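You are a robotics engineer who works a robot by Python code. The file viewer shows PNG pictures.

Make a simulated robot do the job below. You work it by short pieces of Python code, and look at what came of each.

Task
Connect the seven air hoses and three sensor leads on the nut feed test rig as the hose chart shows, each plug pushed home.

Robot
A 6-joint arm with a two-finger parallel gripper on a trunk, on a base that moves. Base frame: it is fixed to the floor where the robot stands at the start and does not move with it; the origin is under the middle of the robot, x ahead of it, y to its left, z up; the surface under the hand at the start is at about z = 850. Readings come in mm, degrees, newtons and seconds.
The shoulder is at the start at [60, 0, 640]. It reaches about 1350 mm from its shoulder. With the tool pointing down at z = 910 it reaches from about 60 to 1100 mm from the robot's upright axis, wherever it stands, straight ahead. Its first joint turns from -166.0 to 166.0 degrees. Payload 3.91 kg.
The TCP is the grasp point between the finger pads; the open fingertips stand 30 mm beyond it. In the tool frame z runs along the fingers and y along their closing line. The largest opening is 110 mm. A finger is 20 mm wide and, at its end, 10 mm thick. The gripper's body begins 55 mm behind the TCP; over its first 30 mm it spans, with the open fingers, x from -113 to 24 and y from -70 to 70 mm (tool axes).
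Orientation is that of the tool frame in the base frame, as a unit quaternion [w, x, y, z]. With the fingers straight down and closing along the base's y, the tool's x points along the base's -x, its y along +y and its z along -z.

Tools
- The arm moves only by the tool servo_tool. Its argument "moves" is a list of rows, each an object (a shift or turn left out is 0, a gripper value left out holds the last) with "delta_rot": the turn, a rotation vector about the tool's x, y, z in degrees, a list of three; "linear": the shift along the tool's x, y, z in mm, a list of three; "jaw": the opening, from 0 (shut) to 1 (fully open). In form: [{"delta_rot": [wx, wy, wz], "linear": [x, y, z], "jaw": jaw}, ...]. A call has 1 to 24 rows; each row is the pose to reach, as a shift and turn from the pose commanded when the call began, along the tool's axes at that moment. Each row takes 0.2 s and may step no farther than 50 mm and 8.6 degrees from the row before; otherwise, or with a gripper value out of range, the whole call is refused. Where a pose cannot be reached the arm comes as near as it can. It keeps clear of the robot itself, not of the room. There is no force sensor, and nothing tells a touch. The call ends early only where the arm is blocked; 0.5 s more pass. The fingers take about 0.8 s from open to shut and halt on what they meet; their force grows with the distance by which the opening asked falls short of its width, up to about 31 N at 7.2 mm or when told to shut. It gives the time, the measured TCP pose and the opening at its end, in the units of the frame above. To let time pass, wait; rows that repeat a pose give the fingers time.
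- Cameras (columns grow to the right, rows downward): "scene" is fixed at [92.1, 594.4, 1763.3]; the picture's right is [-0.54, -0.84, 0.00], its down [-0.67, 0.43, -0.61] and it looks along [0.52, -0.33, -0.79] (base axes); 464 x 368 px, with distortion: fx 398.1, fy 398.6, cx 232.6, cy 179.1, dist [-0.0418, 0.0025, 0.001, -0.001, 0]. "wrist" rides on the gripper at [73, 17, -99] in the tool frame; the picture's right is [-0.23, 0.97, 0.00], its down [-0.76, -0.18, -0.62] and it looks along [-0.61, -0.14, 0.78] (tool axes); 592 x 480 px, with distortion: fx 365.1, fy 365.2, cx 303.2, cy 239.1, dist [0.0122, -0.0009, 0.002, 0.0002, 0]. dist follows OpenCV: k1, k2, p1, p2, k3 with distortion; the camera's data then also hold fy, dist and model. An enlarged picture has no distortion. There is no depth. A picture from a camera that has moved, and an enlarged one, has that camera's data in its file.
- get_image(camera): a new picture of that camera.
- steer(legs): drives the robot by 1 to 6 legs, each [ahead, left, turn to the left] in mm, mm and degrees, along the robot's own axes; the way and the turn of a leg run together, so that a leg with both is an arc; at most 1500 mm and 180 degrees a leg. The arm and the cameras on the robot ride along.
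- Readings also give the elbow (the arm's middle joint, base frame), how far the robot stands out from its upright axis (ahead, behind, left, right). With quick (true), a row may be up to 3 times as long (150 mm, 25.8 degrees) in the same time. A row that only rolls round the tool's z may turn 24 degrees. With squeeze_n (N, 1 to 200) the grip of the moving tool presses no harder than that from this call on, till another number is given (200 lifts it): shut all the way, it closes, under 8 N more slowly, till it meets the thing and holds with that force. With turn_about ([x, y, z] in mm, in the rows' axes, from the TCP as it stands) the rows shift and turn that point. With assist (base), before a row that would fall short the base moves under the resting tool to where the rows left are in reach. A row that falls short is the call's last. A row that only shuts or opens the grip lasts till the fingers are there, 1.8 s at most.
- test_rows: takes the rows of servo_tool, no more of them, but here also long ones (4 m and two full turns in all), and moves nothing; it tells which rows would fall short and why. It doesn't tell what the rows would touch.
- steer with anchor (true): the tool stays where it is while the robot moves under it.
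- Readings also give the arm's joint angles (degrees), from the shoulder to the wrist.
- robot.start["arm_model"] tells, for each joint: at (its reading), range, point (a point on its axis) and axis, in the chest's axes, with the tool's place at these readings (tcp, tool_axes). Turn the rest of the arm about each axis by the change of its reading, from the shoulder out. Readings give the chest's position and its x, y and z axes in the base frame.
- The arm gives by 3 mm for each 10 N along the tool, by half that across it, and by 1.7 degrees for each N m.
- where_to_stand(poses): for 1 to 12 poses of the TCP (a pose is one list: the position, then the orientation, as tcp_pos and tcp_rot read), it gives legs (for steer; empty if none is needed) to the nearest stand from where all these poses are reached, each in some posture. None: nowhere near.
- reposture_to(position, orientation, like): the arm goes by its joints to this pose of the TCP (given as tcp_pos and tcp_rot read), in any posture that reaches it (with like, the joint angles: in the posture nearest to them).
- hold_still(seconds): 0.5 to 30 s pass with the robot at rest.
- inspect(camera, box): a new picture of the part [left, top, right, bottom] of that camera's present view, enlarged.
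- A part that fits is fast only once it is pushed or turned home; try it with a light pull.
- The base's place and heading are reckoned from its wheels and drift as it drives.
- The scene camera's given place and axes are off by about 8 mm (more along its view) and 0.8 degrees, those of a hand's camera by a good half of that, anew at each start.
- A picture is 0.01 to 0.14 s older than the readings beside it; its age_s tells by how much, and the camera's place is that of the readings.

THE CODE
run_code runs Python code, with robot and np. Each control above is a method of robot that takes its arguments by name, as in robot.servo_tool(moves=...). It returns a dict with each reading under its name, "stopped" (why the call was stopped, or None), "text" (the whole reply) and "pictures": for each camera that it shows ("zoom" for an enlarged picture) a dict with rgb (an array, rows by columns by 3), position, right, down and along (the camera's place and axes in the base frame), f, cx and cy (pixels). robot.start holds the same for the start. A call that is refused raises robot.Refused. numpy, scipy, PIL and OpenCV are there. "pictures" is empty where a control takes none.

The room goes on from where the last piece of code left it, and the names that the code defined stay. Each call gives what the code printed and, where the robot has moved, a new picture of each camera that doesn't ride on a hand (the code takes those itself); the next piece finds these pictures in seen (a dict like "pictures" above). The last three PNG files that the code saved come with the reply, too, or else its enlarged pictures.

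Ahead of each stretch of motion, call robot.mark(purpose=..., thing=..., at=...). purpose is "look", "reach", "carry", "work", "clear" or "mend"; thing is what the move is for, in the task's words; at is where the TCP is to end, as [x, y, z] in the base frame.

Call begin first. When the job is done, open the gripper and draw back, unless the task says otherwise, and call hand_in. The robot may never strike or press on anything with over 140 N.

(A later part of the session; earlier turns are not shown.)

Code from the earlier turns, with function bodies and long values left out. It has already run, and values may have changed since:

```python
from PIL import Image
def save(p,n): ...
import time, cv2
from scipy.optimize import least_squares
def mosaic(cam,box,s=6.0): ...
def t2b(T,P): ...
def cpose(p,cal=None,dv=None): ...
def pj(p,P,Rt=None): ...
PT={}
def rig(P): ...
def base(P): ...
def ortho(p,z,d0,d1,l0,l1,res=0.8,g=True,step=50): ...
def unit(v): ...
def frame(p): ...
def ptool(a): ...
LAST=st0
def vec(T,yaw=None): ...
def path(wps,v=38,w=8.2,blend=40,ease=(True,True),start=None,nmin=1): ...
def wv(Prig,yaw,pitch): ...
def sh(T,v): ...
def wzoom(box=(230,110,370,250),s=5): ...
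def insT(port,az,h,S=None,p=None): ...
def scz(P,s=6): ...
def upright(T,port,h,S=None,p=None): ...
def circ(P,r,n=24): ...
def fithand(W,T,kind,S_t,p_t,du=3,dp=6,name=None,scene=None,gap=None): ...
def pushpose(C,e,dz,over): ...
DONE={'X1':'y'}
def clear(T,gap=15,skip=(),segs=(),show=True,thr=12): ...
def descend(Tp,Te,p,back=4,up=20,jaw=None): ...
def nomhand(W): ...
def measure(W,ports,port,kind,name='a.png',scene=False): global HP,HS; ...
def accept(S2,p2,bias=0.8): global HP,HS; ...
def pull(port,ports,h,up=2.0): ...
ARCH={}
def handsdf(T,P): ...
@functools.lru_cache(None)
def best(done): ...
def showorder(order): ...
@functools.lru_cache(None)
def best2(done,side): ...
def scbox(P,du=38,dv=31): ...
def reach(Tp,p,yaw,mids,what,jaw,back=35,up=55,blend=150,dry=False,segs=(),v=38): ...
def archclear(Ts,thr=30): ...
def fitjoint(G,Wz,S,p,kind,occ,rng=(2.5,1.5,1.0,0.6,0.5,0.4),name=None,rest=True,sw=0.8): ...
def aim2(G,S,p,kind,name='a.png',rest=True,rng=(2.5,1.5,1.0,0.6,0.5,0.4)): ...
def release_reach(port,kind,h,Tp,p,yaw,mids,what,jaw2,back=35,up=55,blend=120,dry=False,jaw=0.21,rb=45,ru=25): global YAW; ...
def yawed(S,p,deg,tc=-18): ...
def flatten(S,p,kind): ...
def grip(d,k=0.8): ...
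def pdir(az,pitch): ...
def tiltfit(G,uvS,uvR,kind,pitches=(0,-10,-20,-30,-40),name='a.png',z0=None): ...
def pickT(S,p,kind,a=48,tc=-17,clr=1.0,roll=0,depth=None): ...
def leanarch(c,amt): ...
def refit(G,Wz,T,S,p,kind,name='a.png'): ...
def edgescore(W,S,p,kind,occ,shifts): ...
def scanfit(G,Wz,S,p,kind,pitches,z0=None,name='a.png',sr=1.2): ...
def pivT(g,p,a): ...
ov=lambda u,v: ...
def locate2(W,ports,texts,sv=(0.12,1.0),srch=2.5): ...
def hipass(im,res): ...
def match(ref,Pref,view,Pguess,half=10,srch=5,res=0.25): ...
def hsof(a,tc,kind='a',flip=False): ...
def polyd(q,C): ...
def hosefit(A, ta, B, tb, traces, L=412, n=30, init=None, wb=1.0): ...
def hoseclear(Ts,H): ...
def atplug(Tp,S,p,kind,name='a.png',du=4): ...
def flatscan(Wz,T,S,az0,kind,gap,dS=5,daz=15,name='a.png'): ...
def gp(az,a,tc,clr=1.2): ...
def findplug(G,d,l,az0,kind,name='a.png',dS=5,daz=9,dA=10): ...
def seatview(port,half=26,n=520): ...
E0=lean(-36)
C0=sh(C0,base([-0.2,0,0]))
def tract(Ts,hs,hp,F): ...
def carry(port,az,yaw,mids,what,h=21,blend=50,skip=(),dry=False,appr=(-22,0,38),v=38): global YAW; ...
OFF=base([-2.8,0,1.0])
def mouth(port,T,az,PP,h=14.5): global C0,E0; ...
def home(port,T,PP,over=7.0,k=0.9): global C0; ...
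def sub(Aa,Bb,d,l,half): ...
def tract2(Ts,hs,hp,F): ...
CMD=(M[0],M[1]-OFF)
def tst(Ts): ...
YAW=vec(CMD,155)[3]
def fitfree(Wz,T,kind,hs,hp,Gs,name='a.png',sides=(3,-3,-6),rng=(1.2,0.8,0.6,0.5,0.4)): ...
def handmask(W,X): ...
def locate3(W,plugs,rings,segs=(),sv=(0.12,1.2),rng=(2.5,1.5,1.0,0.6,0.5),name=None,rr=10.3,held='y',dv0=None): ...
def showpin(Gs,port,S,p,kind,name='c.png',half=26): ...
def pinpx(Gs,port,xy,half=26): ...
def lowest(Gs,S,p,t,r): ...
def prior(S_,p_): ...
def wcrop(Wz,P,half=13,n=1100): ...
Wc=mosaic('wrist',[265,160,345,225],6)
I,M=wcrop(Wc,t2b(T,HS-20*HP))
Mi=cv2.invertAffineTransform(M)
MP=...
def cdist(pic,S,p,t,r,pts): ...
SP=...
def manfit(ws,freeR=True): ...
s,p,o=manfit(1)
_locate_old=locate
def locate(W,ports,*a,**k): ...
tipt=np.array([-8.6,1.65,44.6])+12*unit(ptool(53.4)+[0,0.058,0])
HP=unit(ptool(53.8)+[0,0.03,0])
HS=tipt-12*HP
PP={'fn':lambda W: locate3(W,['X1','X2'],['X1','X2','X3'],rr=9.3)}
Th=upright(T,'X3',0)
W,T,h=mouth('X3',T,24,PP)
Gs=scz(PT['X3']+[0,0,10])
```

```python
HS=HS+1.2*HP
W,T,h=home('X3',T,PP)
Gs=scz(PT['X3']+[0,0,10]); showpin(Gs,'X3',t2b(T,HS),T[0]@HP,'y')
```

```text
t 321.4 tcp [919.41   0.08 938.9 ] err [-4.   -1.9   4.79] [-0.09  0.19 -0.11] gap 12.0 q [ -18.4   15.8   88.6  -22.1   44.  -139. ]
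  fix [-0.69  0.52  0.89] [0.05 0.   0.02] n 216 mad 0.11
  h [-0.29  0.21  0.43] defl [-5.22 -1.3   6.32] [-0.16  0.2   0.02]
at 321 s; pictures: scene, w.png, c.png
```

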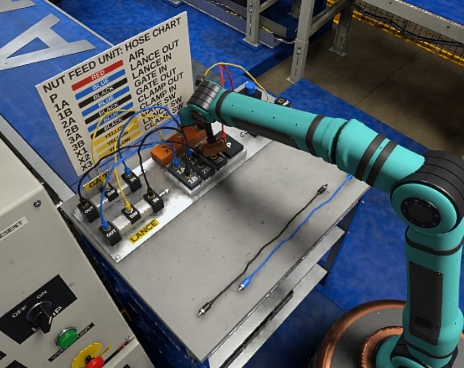

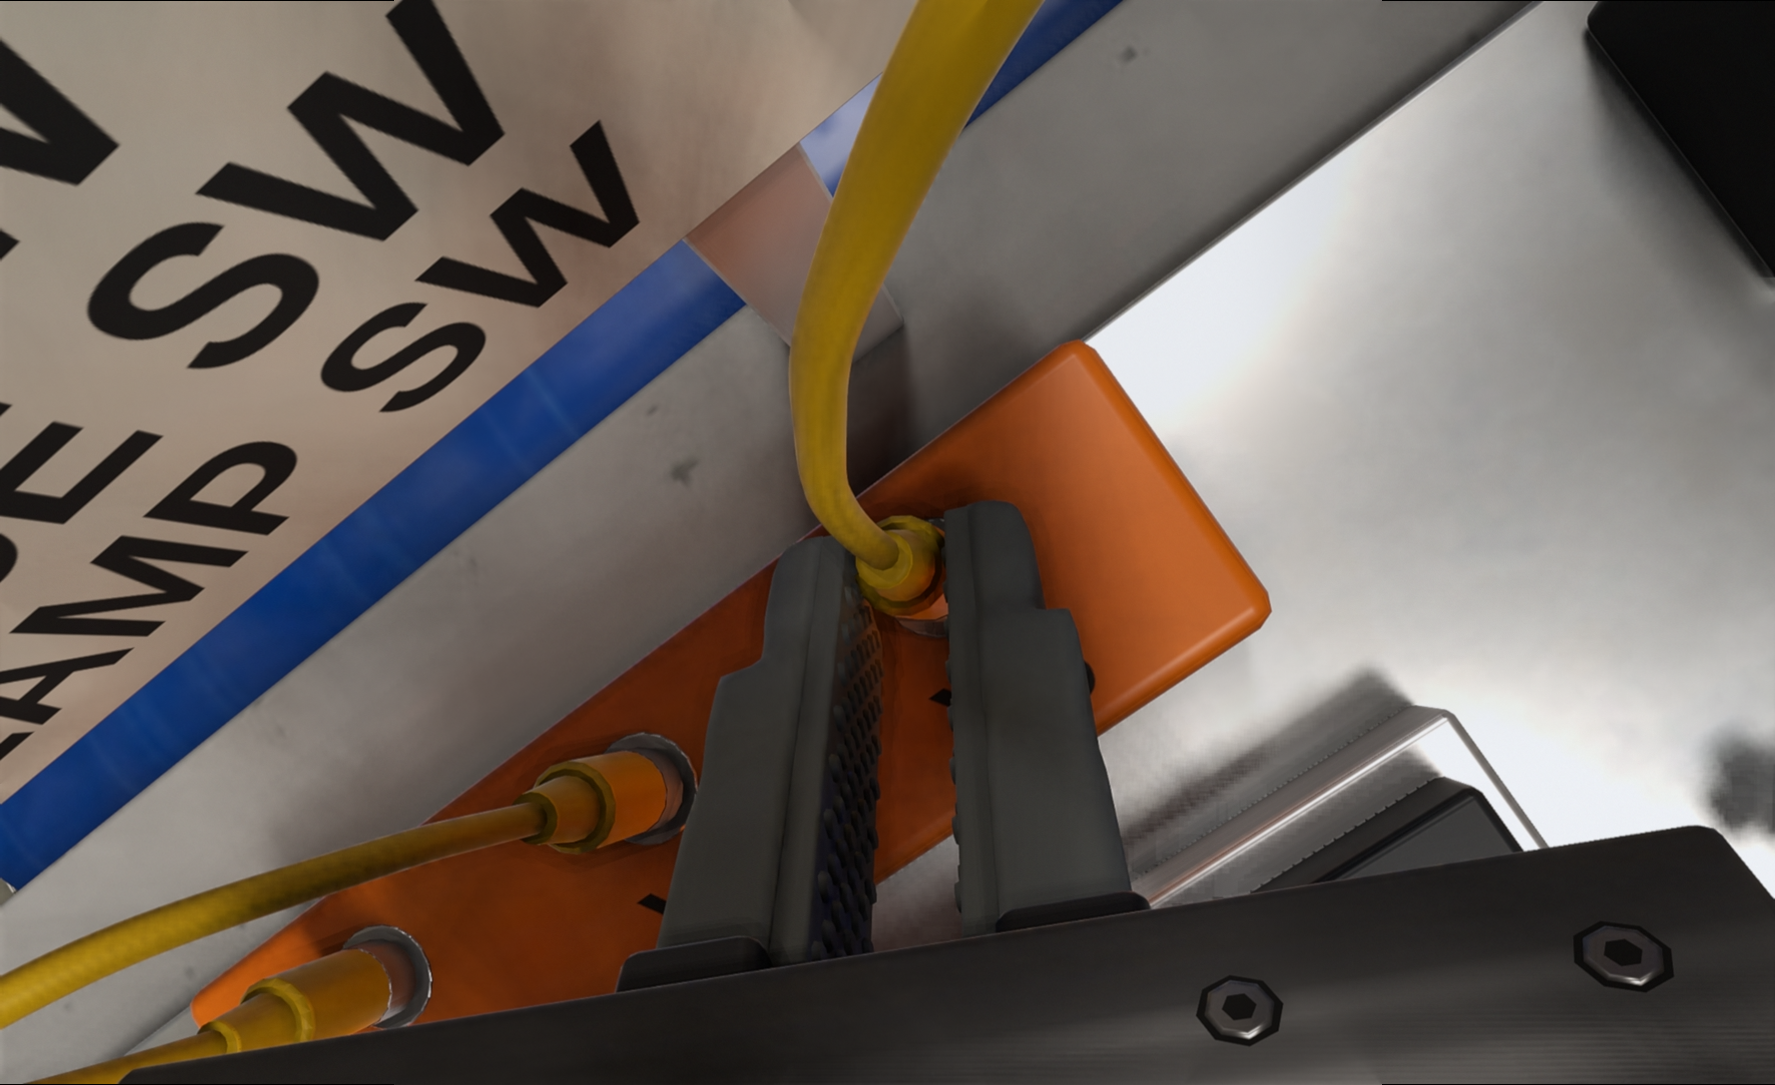

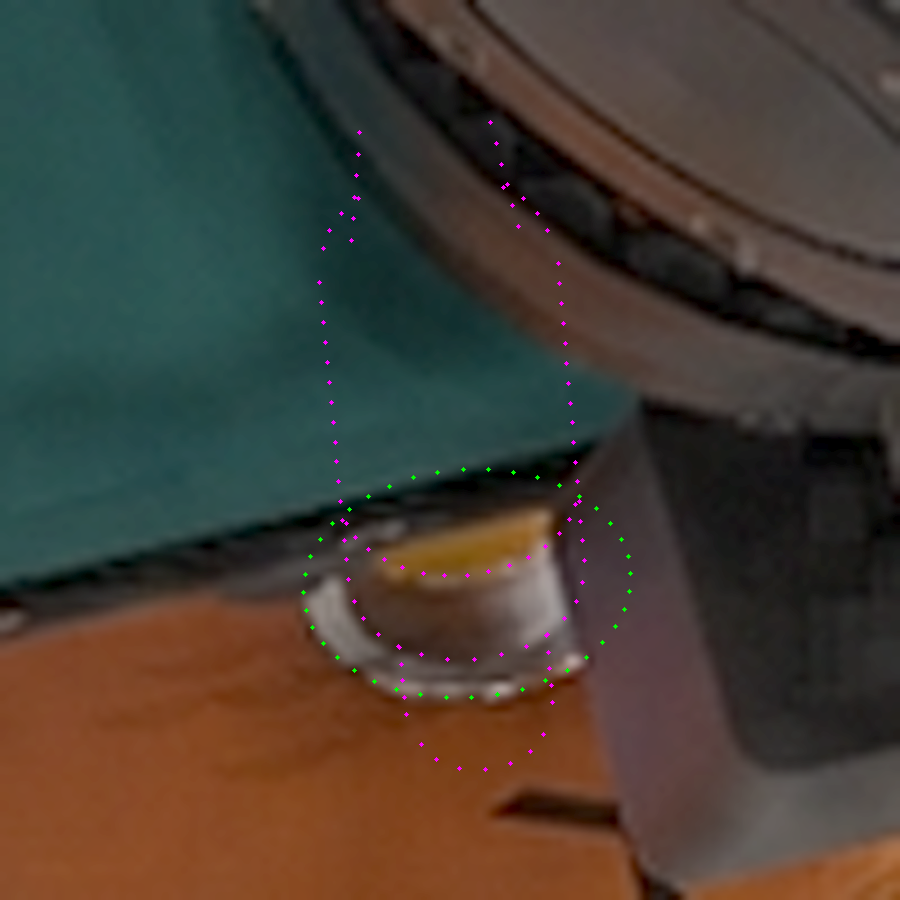

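```python
W,T,h2=pull('X3',PP,h[2])
Gs=scz(PT['X3']+[0,0,10]); showpin(Gs,'X3',t2b(T,HS),T[0]@HP,'y')
Mo=mosaic('scene',[150,130,400,340],4); ortho(Mo,853,420,780,-330,440,res=0.6).save('a.png')
```

```text
t 322.2 tcp [919.77  -0.11 939.  ] err [-1.42 -3.08 -4.54] [-0.08  0.57 -0.14] gap 12.1 q [ -18.4   15.7   88.4  -21.9   44.5 -139.3]
  fix [-0.06 -0.65 -0.01] [-0.01 -0.01  0.  ] n 217 mad 0.12
  h [-0.05 -0.45  0.09] defl [-2.5  -2.94 -3.35] [-0.14  0.54 -0.06]
Traceback (most recent call last):
  File "code227", line 3, in <module>
    Mo=mosaic('scene',[150,130,400,340],4); ortho(Mo,853,420,780,-330,440,res=0.6).save('a.png')
                                            ^^^^^^^^^^^^^^^^^^^^^^^^^^^^^^^^^^^^^^^^^^^
AttributeError: 'numpy.ndarray' object has no attribute 'save'. Did you mean: 'ravel'?
at 322 s; pictures: scene, w.png, c.png
```

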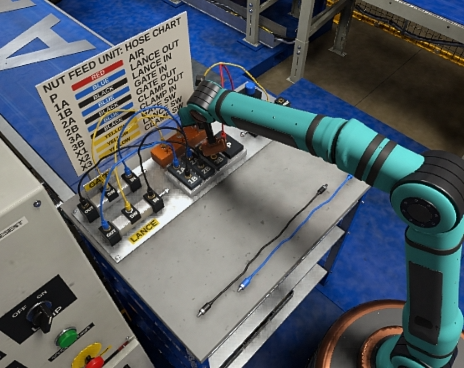

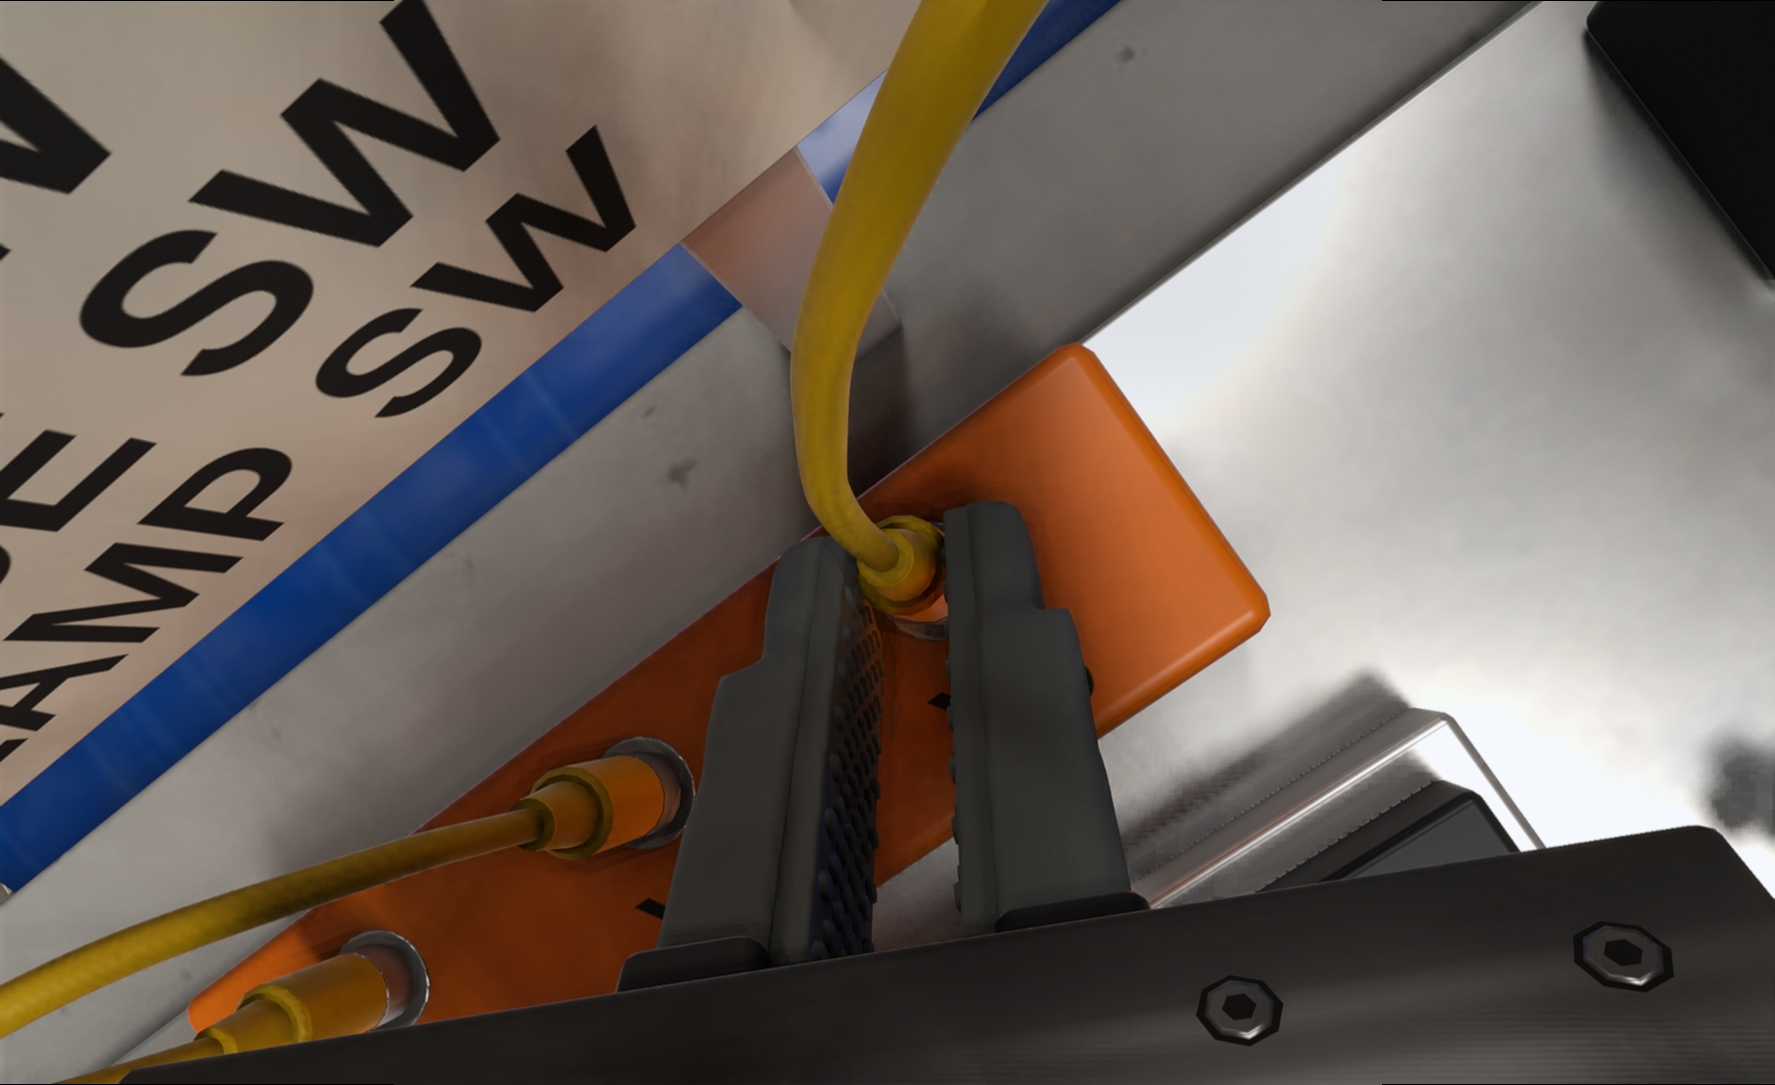

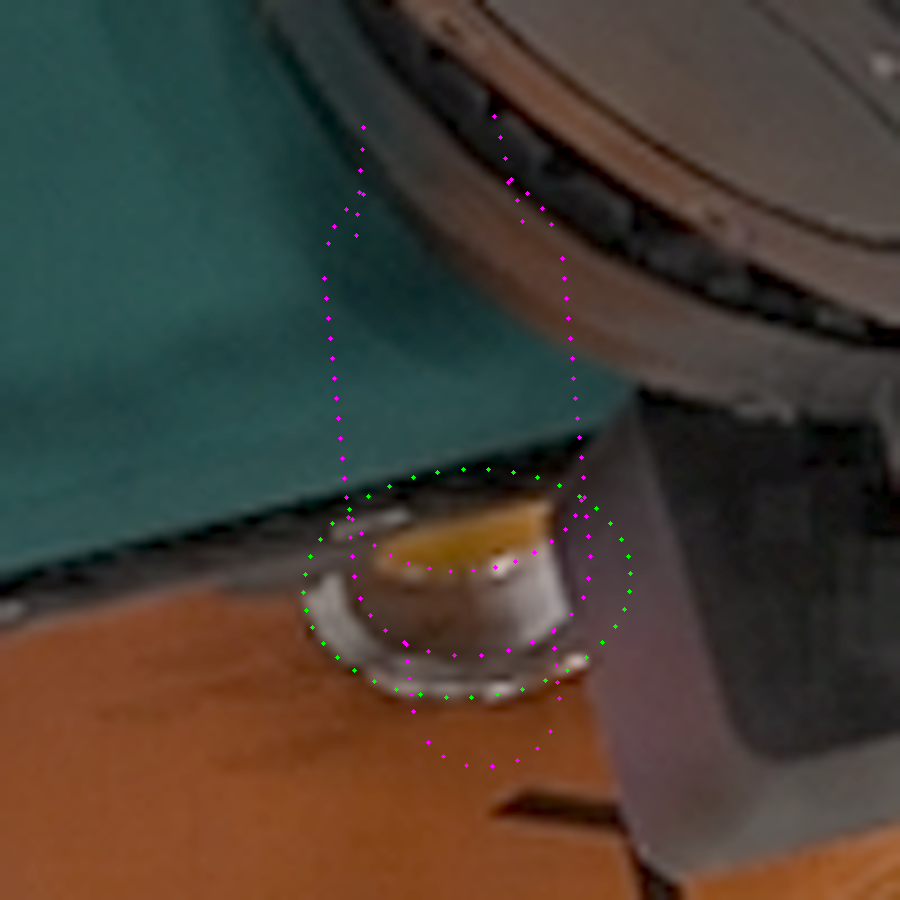

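```python
o_=ortho(Mo,853,420,780,-330,440,res=0.6); Image.fromarray(o_).save('a.png') if isinstance(o_,np.ndarray) else o_.save('a.png')
```

```text
at 322 s; pictures: a.png
```

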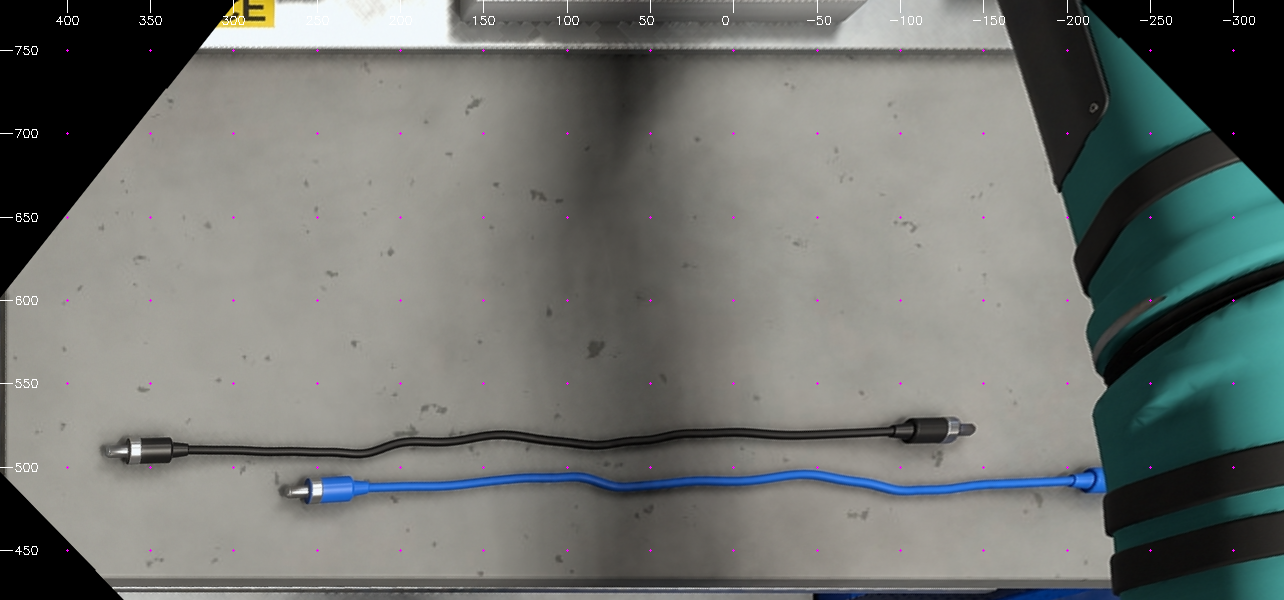

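```python
G=scz(base([522,-122,857])); S1,p1=findplug(G,522,-133,-89,'a',dS=5,dA=8,daz=6)
Tp=pickT(S1,p1,'a',a=46,tc=-20.5); hs,hp=(S1-Tp[1])@Tp[0],p1@Tp[0]; print(vec(Tp,-76)[3:], hs)
DONE['X3']='y'
print(rig(ARCH['X3']).round()[::3])
for az in (0,-10,-20,-30,-40):
    print('CIN',az); T_=insT('CIN',az,-1,hs,hp); clear(T_,14,thr=25); archclear([T_],50)
for a in (38,42,46):
    hs_,hp_=hsof(a,-21,'a')
    for az in (5,10,15,20):
        print('3A',a,az,end=' '); T_=insT('3A',az,-1,hs_,hp_); clear(T_,14,thr=15); archclear([T_],25)
del DONE['X3']
```

```text
plug (score 1.92) [ 520.79 -127.4   857.05] az -91.2
[-75.   0. -46.] [-8.77  0.   40.37]
[[ 936.   -8.  934.]
 [ 936.   -9.  948.]
 [ 935.  -10.  962.]
 [ 934.  -13.  975.]
 [ 932.  -16.  988.]
 [ 930.  -20. 1001.]
 [ 927.  -25. 1014.]
 [ 923.  -32. 1026.]
 [ 919.  -39. 1037.]
 [ 915.  -47. 1047.]
 [ 910.  -57. 1056.]
 [ 904.  -67. 1064.]
 [ 898.  -78. 1070.]
 [ 892.  -89. 1075.]
 [ 886. -101. 1078.]
 [ 879. -113. 1079.]
 [ 873. -125. 1078.]
 [ 866. -137. 1076.]
 [ 860. -148. 1072.]
 [ 854. -159. 1066.]
 [ 849. -169. 1059.]
 [ 843. -179. 1051.]
 [ 839. -187. 1041.]
 [ 835. -194. 1030.]
 [ 832. -201. 1019.]
 [ 829. -206. 1007.]
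 [ 826. -210.  994.]
 [ 825. -213.  981.]
 [ 823. -216.  967.]
 [ 823. -217.  954.]
 [ 822. -218.  940.]]
CIN 0
{('fing', 'clamp'): 5.1, ('fing', 'crod'): 16.4}
arches {'X3': (46, 0)}
CIN -10
{('fing', 'clamp'): 5.1, ('fing', 'crod'): 16.4}
arches {'X3': (36, 0)}
CIN -20
{('fing', 'clamp'): 5.1, ('fing', 'crod'): 16.6}
arches {'X3': (24, 0)}
CIN -30
{('fing', 'clamp'): 5.1, ('fing', 'crod'): 17.3}
arches {'X3': (13, 0)}
CIN -40
{('fing', 'clamp'): 5.1, ('fing', 'crod'): 18.4}
arches {'X3': (4, 0)}
3A 38 5 {('fing', 'valves'): 3.7, ('copper', 'table'): 13.3}
arches {'2A': (24, 0), '2B': (16, 0)}
3A 38 10 {('fing', 'valves'): 3.7, ('copper', 'table'): 13.3, ('fing', 'plug 2B'): 14.4}
arches {'2A': (23, 0), '2B': (12, 0)}
3A 38 15 {('fing', 'valves'): 3.7, ('fing', 'plug 2B'): 10.6, ('copper', 'table'): 13.3, ('copper', 'valves'): 14.7}
arches {'1B': (20, 0), '2A': (22, 0), '2B': (8, 0)}
3A 38 20 {('fing', 'valves'): 3.7, ('fing', 'plug 2B'): 7.7, ('copper', 'valves'): 11.4, ('copper', 'plate'): 11.9, ('copper', 'table'): 13.3}
arches {'1B': (13, 0), '2A': (21, 0), '2B': (3, 0)}
3A 42 5 {('fing', 'valves'): 4.6}
arches {'2A': (24, 0), '2B': (15, 0)}
3A 42 10 {('fing', 'valves'): 4.6}
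arches {'1B': (24, 0), '2A': (23, 0), '2B': (10, 0)}
3A 42 15 {('fing', 'valves'): 4.6, ('fing', 'plug 2B'): 12.8}
arches {'1B': (19, 0), '2A': (22, 0), '2B': (5, 0)}
3A 42 20 {('fing', 'valves'): 4.6, ('fing', 'plug 2B'): 11.0, ('copper', 'valves'): 13.4}
arches {'1B': (12, 0), '2A': (21, 0), '2B': (2, 0)}
3A 46 5 {('fing', 'valves'): 5.6}
arches {'2A': (24, 0), '2B': (14, 0)}
3A 46 10 {('fing', 'valves'): 5.6}
arches {'1B': (24, 0), '2A': (23, 0), '2B': (9, 0)}
3A 46 15 {('fing', 'valves'): 5.6}
arches {'1B': (18, 0), '2A': (22, 0), '2B': (4, 0)}
3A 46 20 {('fing', 'valves'): 5.6, ('fing', 'plug 2B'): 14.7}
arches {'1B': (11, 0), '2A': (21, 0), '2B': (1, 0)}
at 322 s; pictures: a.png
```

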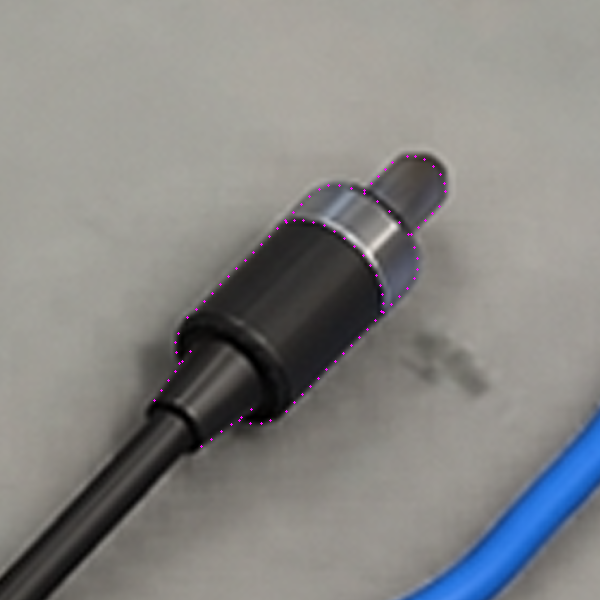

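```python
mids=[wv([780,50,1060],168,30),wv([650,20,1045],85,8),wv([560,-40,1000],-25,-22)]
release_reach('X3','y',h2[2],Tp,p1,-75,mids,'right plug of the black hose',0.21,dry=True,blend=90)
pre=vec(Tp,-75); pre[:3]+=-35*p1+[0,0,55]-OFF
Cz=pushpose(C0,E0,-h2[2],0); b=-Cz[0][:,2]; y0=vec(Cz,YAW); w1=y0.copy(); w1[:3]+=b*45+[0,0,25]
Ts,V=path([w1]+mids+[pre],start=y0,blend=[25]+[90]*3); print(tst(Ts[::2][:24]))
```

```text
37 rows {('copper', 'plug 2B'): (12.9, 0)} joint margin [137.  69.  26. 119.  25.  32.] min|J5| 45.0 max step [ 2.  3.  2.  6.  6. 11.]
arches {'1B': (28, 0)}
[[ 915.    6.  959.  170.   -2.   37.]
 [ 838.   31. 1031.  169.   -1.   33.]
 [ 755.   44. 1057.  152.   -0.   26.]
 [ 718.   36. 1053.  128.    0.   19.]
 [ 680.   27. 1049.  104.    0.   13.]
 [ 648.   17. 1043.   81.    0.    7.]
 [ 627.    5. 1034.   57.    0.    0.]
 [ 608.   -8. 1024.   33.    0.   -6.]
 [ 588.  -21. 1014.   10.    0.  -13.]
 [ 569.  -34. 1004.  -14.    0.  -19.]
 [ 551.  -44.  984.  -37.    0.  -28.]
 [ 534.  -52.  954.  -59.    0.  -38.]
 [ 522.  -57.  933.  -75.    0.  -46.]]
would fall short: row 15, 16, 17, 18, 19 (row 15: joint 6 at its end (1 is at the shoulder); short by 8.0 mm and 144.0 degrees; another posture of the arm reaches the last pose; with assist the robot looks for a place from which the rows are in reach)
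at 322 s; pictures: scene
```

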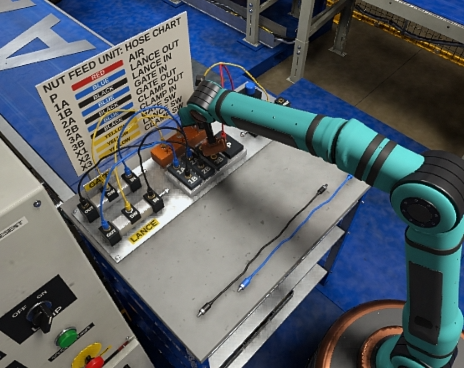

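```python
def chk():
    if 'short' in LAST['text'] or LAST['stopped']: print('!!',LAST['text'])
release_reach('X3','y',h2[2],Tp,p1,-75,mids,'right plug of the black hose',0.21,blend=90); chk()
Te,S1,p1,Wz=aim2(G,S1,p1,'a',rest=True)
Image.fromarray(np.hstack([seatview(k) for k in ('X3','X2','CSW')])).save('b.png')
```

```text
37 rows {('copper', 'plug 2B'): (12.9, 0)} joint margin [137.  69.  26. 119.  25.  32.] min|J5| 45.0 max step [ 2.  3.  2.  6.  6. 11.]
arches {'1B': (28, 0)}
t 332.3 tcp [519.79 -58.12 931.6 ] err [-2.38 -0.83 -1.18] [-0.01  0.23  0.09] gap 23.1 q [-26.6  -9.9 121.3 -45.2  83.3 113.2]
plug [ 520.76 -127.39  857.18] az -91.2 pitch 0.2 cam shift [ 0.47  0.09 -0.76] off [-2.05 -0.6  -0.54]
at 332 s; pictures: scene, w.png, a.png, b.png
```

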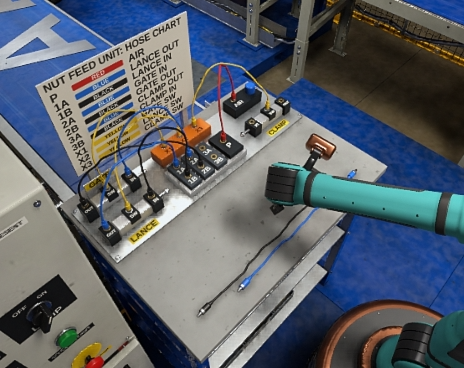

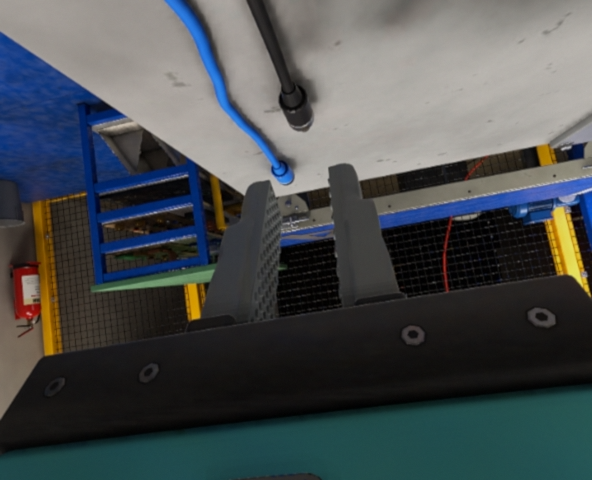

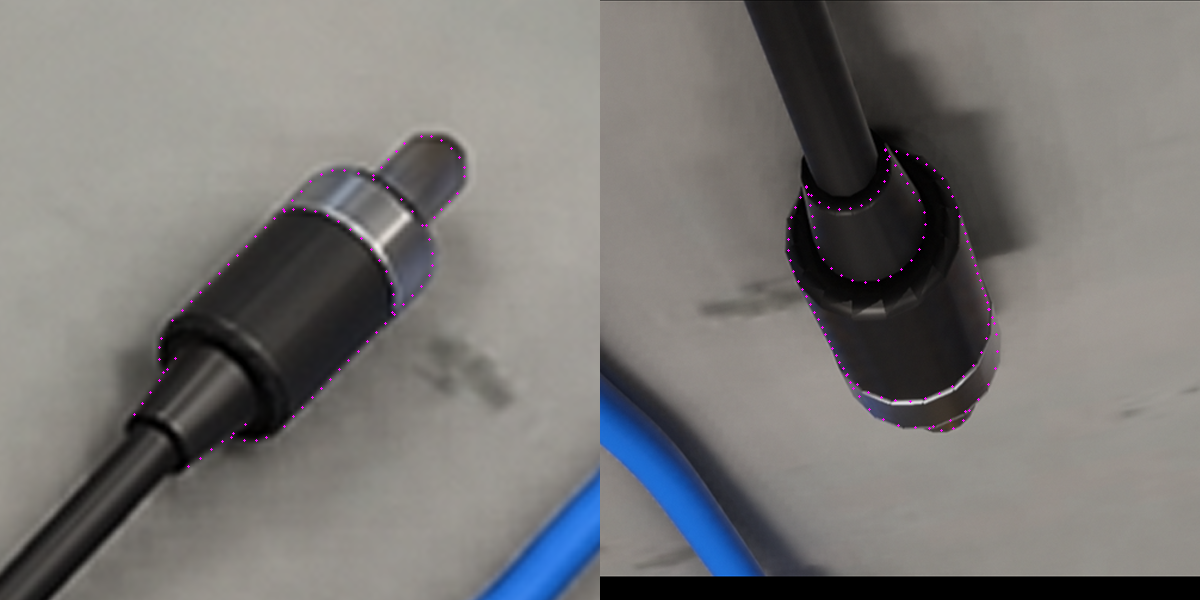

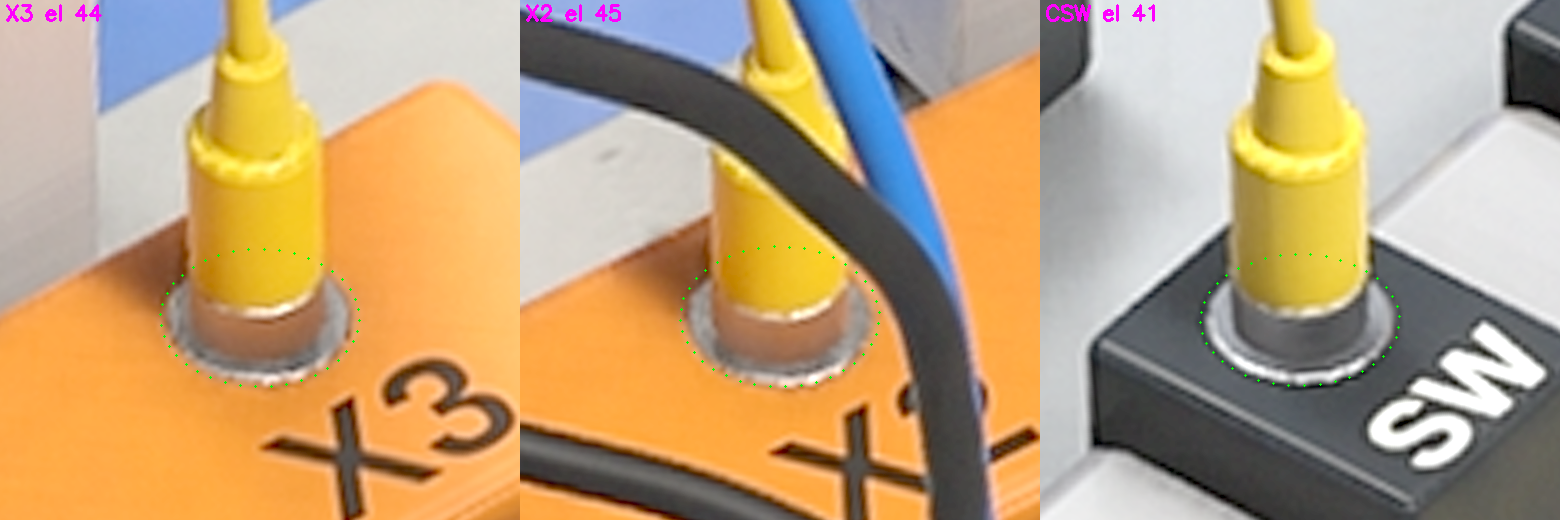

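```python
Gb=scz(base([492,-228,857])); Sb,pb=findplug(Gb,492,-235,-90,'a',dS=5,dA=8,daz=6,name='c.png')
MX=mosaic('scene',[170,50,310,160],6); save(MX,'b.png')
Tp=pickT(S1,p1,'a',a=46,tc=-20.5); HS,HP=(S1-Tp[1])@Tp[0],p1@Tp[0]
descend(Tp,Te,p1,back=4); chk()
d=atplug(Tp,S1,p1,'a')
```

```text
plug (score 1.50) [ 491.33 -235.34  857.05] az -90.9
t 333.8 tcp [520.61 -93.65 878.7 ] err [-1.46 -2.07 -0.61] [0.43 0.08 0.07] gap 23.1 q [-22.3  -8.9 126.3 -47.4  76.  115.4]
score 2.58 plug is off by (side, up) -0.44 -0.27 dir [-0.37  1.2  -0.38]
at 334 s; pictures: scene, c.png, b.png, a.png
```

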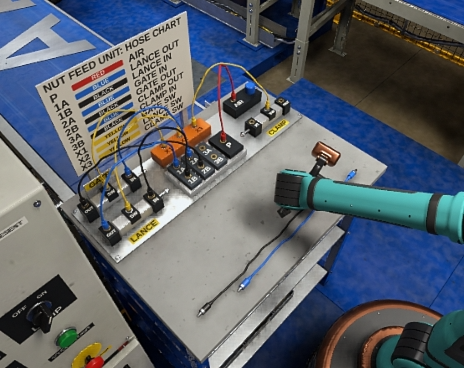

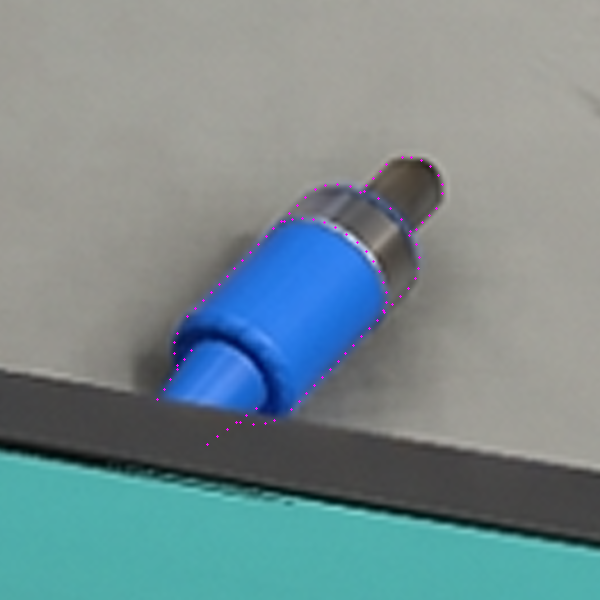

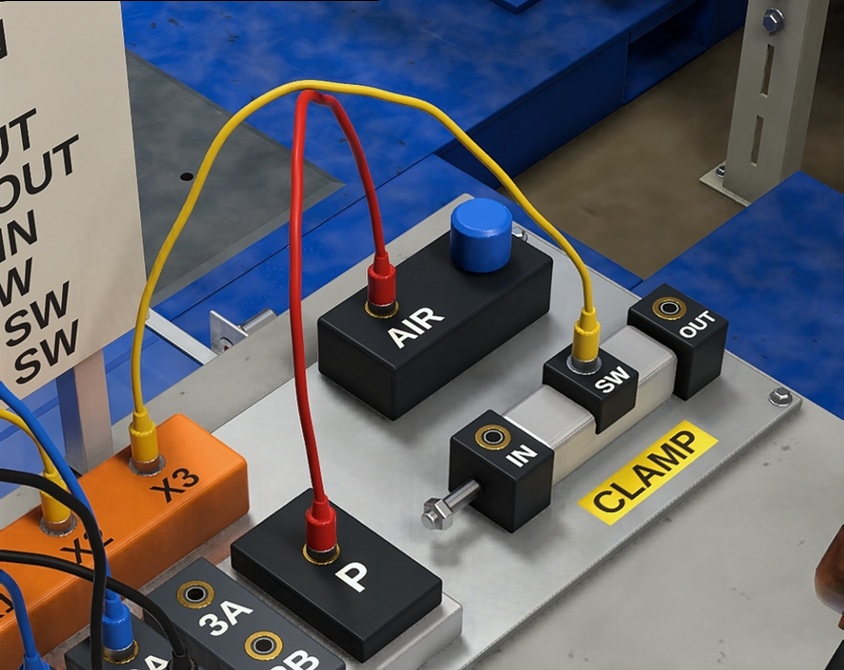

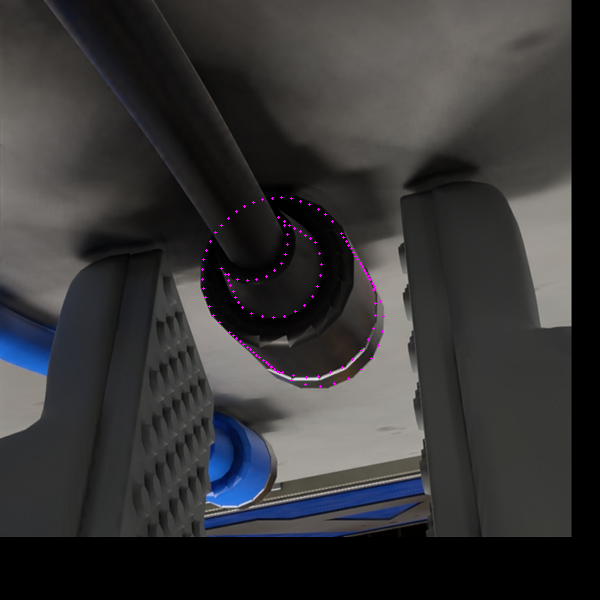

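```python
grip(d)
Wz=wzoom(); T=nomhand(Wz); S2,p2=fithand(Wz,T,'a',HS,HP,name='a.png',dp=3); accept(S2,p2,0.5)
up_=np.array([0,0,1.])
ARCH['X3']=hosefit(PT['X3']+[0,0,36],up_,PT['CSW']+[0,0,36],up_,[(MX,[(137,380),(140,320),(160,255),(190,200),(215,145),(255,103),(310,85),(370,92),(425,105),(470,142),(520,195),(565,243),(586,285)])],init=ARCH['X3'])
print(rig(ARCH['X3']).round()[::3])
c=vec(CMD,YAW)
mids=[c+[0,0,65,0,0,10],wv([620,-130,1000],-105,0)]
Ts=carry('CIN',-20,-146,mids,'x',blend=60,appr=(-20,0,34),dry=True); tract2(Ts,HS,HP,[509,363]); print(tst(Ts[:24]))
```

```text
t 334.5 tcp [519.95 -92.56 878.3 ] err [-1.77 -1.02 -0.8 ] [0.15 0.18 0.05] gap 13.6 q [-22.4  -8.9 126.3 -47.5  76.2 115.4]
grid a 45.2 u -0.15 y -0.3 score 2.35 (alt a 48.2: 1.99) -> a 45.2 S [-8.74 -0.32 39.66] side -0.3
cost 66.4
[[ 936.   -8.  934.]
 [ 931.   -4.  974.]
 [ 917.    2. 1013.]
 [ 898.   12. 1048.]
 [ 876.   25. 1080.]
 [ 851.   40. 1110.]
 [ 827.   56. 1138.]
 [ 802.   73. 1167.]
 [ 778.   89. 1196.]
 [ 755.  104. 1227.]
 [ 732.  117. 1259.]
 [ 709.  127. 1291.]
 [ 681.  133. 1321.]
 [ 646.  134. 1342.]
 [ 606.  129. 1344.]
 [ 573.  115. 1326.]
 [ 556.   90. 1299.]
 [ 558.   62. 1269.]
 [ 574.   35. 1242.]
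 [ 598.   12. 1218.]
 [ 626.   -9. 1197.]
 [ 658.  -28. 1178.]
 [ 690.  -46. 1160.]
 [ 721.  -65. 1141.]
 [ 751.  -84. 1121.]
 [ 778. -106. 1098.]
 [ 799. -131. 1073.]
 [ 813. -157. 1044.]
 [ 820. -183. 1013.]
 [ 822. -205.  979.]
 [ 822. -218.  940.]]
19 rows {} joint margin [142.  73.  23. 119.  33.  48.] min|J5| 41.0 max step [3. 2. 5. 7. 7. 6.]
arches {'X3': (-1, 4)}
[[ 522.  -92.  897.  -75.    0.  -44.]
 [ 538.  -98.  952.  -80.    0.  -31.]
 [ 570. -110.  972.  -90.    0.  -18.]
 [ 603. -123.  990. -100.    0.   -6.]
 [ 641. -134.  998. -110.    0.    5.]
 [ 685. -142.  995. -121.    0.   16.]
 [ 729. -151.  991. -132.    0.   27.]
 [ 775. -159.  986. -143.    0.   38.]
 [ 805. -155.  966. -146.    0.   44.]]
{('fing', 'clamp'): 4.5}
arches {'X3': (20, 0)}
[[509, 352], [509, 349], [510, 341], [511, 332], [512, 322], [513, 312], [516, 300], [518, 288], [522, 275], [526, 262], [532, 247], [540, 230], [550, 212], [562, 192], [576, 171], [586, 157], [589, 153], [589, 153], [589, 153]] 52
every row is in reach
at 335 s; pictures: scene, a.png
```

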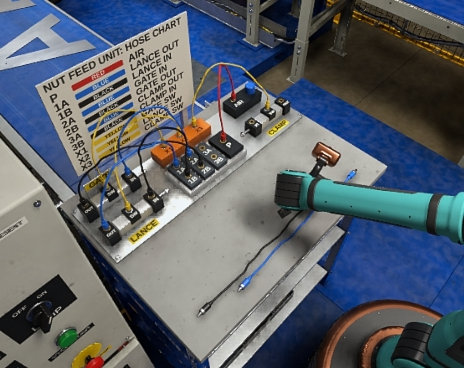

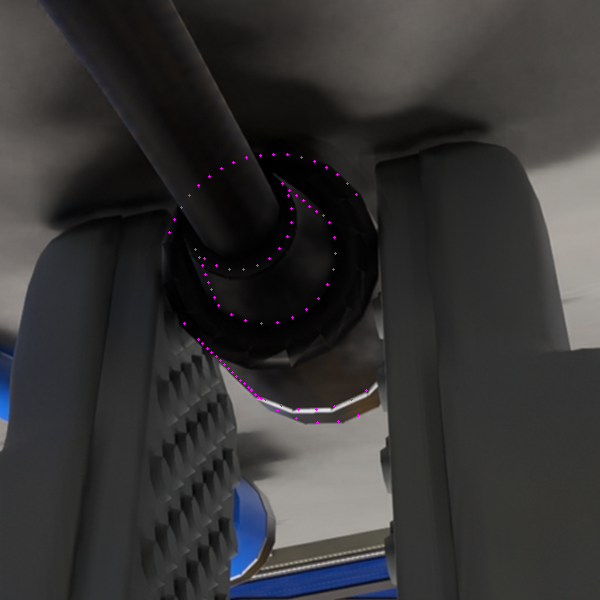

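```python
Hx=hosefit(PT['X3']+[0,0,36],up_,PT['CSW']+[0,0,36],up_,[(MX,[(137,380),(140,320),(160,255),(190,200),(215,145),(255,103),(310,85),(370,92),(425,105),(470,142),(520,195),(565,243),(586,285)])])
print(rig(Hx).round()[::2])
def dens(Hh,n=91): return np.array([np.interp(np.linspace(0,len(Hh)-1,n),np.arange(len(Hh)),Hh[:,i]) for i in range(3)]).T
ARCH['X3']=dens(Hx)
Ts=carry('CIN',-20,-146,mids,'x',blend=60,appr=(-20,0,34),dry=True)
```

```text
cost 49.4
[[ 936.   -8.  934.]
 [ 938.  -10.  961.]
 [ 939.  -16.  988.]
 [ 939.  -28. 1013.]
 [ 938.  -44. 1035.]
 [ 938.  -62. 1055.]
 [ 936.  -85. 1071.]
 [ 927. -109. 1078.]
 [ 913. -133. 1074.]
 [ 897. -153. 1065.]
 [ 881. -170. 1050.]
 [ 866. -182. 1031.]
 [ 851. -193. 1011.]
 [ 838. -204.  990.]
 [ 827. -214.  966.]
 [ 822. -218.  940.]]
19 rows {} joint margin [142.  73.  23. 119.  33.  48.] min|J5| 41.0 max step [3. 2. 5. 7. 7. 6.]
arches {}
[[ 522.  -92.  897.  -75.    0.  -44.]
 [ 538.  -98.  952.  -80.    0.  -31.]
 [ 570. -110.  972.  -90.    0.  -18.]
 [ 603. -123.  990. -100.    0.   -6.]
 [ 641. -134.  998. -110.    0.    5.]
 [ 685. -142.  995. -121.    0.   16.]
 [ 729. -151.  991. -132.    0.   27.]
 [ 775. -159.  986. -143.    0.   38.]
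 [ 805. -155.  966. -146.    0.   44.]]
{('fing', 'clamp'): 4.5}
arches {}
at 335 s; pictures: none, as the robot has not moved
```

```python
W,PP=carry('CIN',-20,-146,mids,'right plug of the black hose',blend=60,appr=(-20,0,34)); chk()
```

```text
19 rows {} joint margin [142.  73.  23. 119.  33.  48.] min|J5| 41.0 max step [3. 2. 5. 7. 7. 6.]
arches {}
t 338.8 tcp [ 803.26 -156.58  948.5 ] err [-1.62 -1.94 -3.79] [ 0.08  0.46 -0.16] gap 13.5 q [  3.5   5.5 102.6  39.6  41.5 119.8]
{}
at 339 s; pictures: scene, b.png
```

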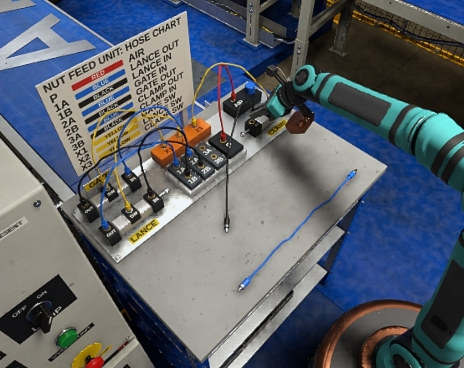

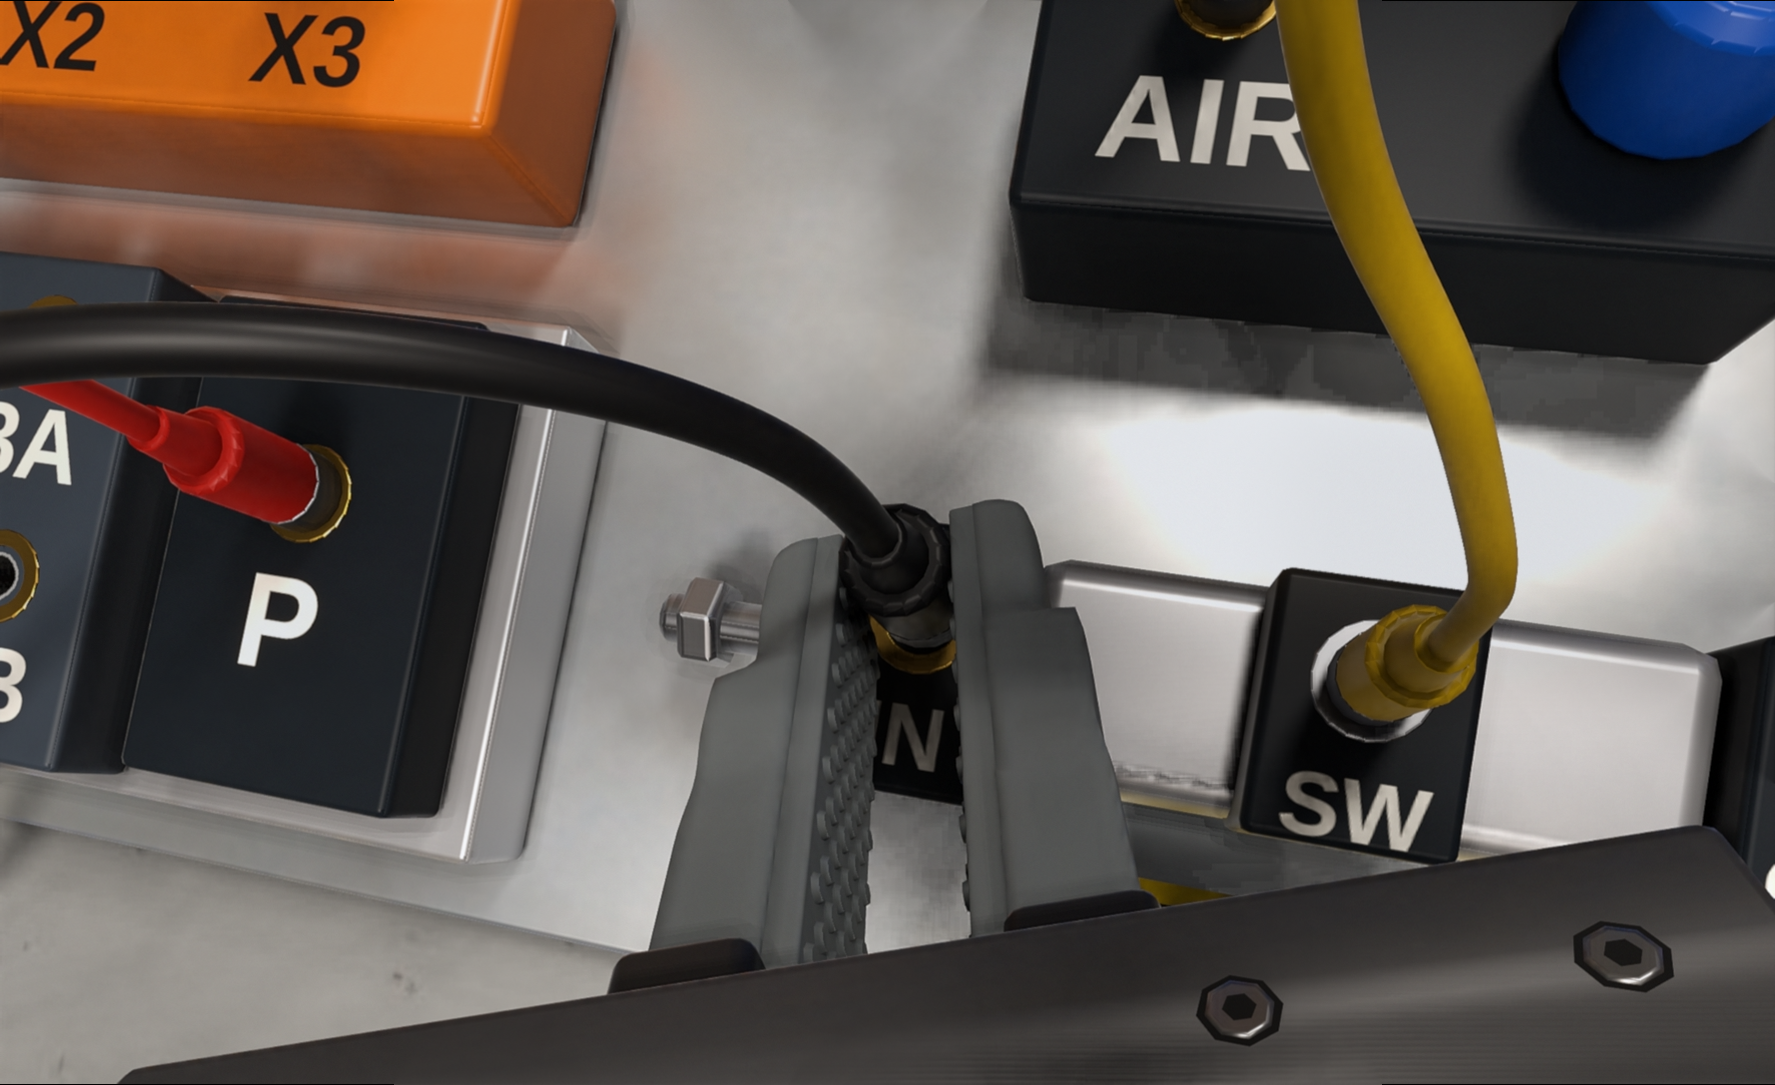

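```python
PP={'p':(804,-27,0,10),'sw':(803,-218,6,8),'air':(911,-176,0,9)}
T,S2,p2,Wz=measure(W,PP,'CIN','a',scene=True)
Gs=scz(PT['CIN']+[0,0,10]); showpin(Gs,'CIN',t2b(T,S2),T[0]@p2,'a')
```

```text
dv [0.05 0.03 0.05 0.43 0.59 0.33] {'p': (1.0, 0.1), 'sw': (0.9, 0.13), 'air': (0.99, 0.14)}
off [-2.14 -2.89 -3.29] [-0.01  0.32 -0.08] nominal a 45.7 [-8.74 -0.32 39.66]
grid a 42.7 u 0.25 y -0.3 score 2.48 (alt a 47.2: 2.09) -> a 43.8 S [-8.51 -0.07 38.58] side 0.0
tip rel port: nominal [ 0.41 -2.93  4.6 ] fit [-0.44 -3.51  5.54] tilt [-2.14 -0.72]
at 339 s; pictures: a.png, c.png
```

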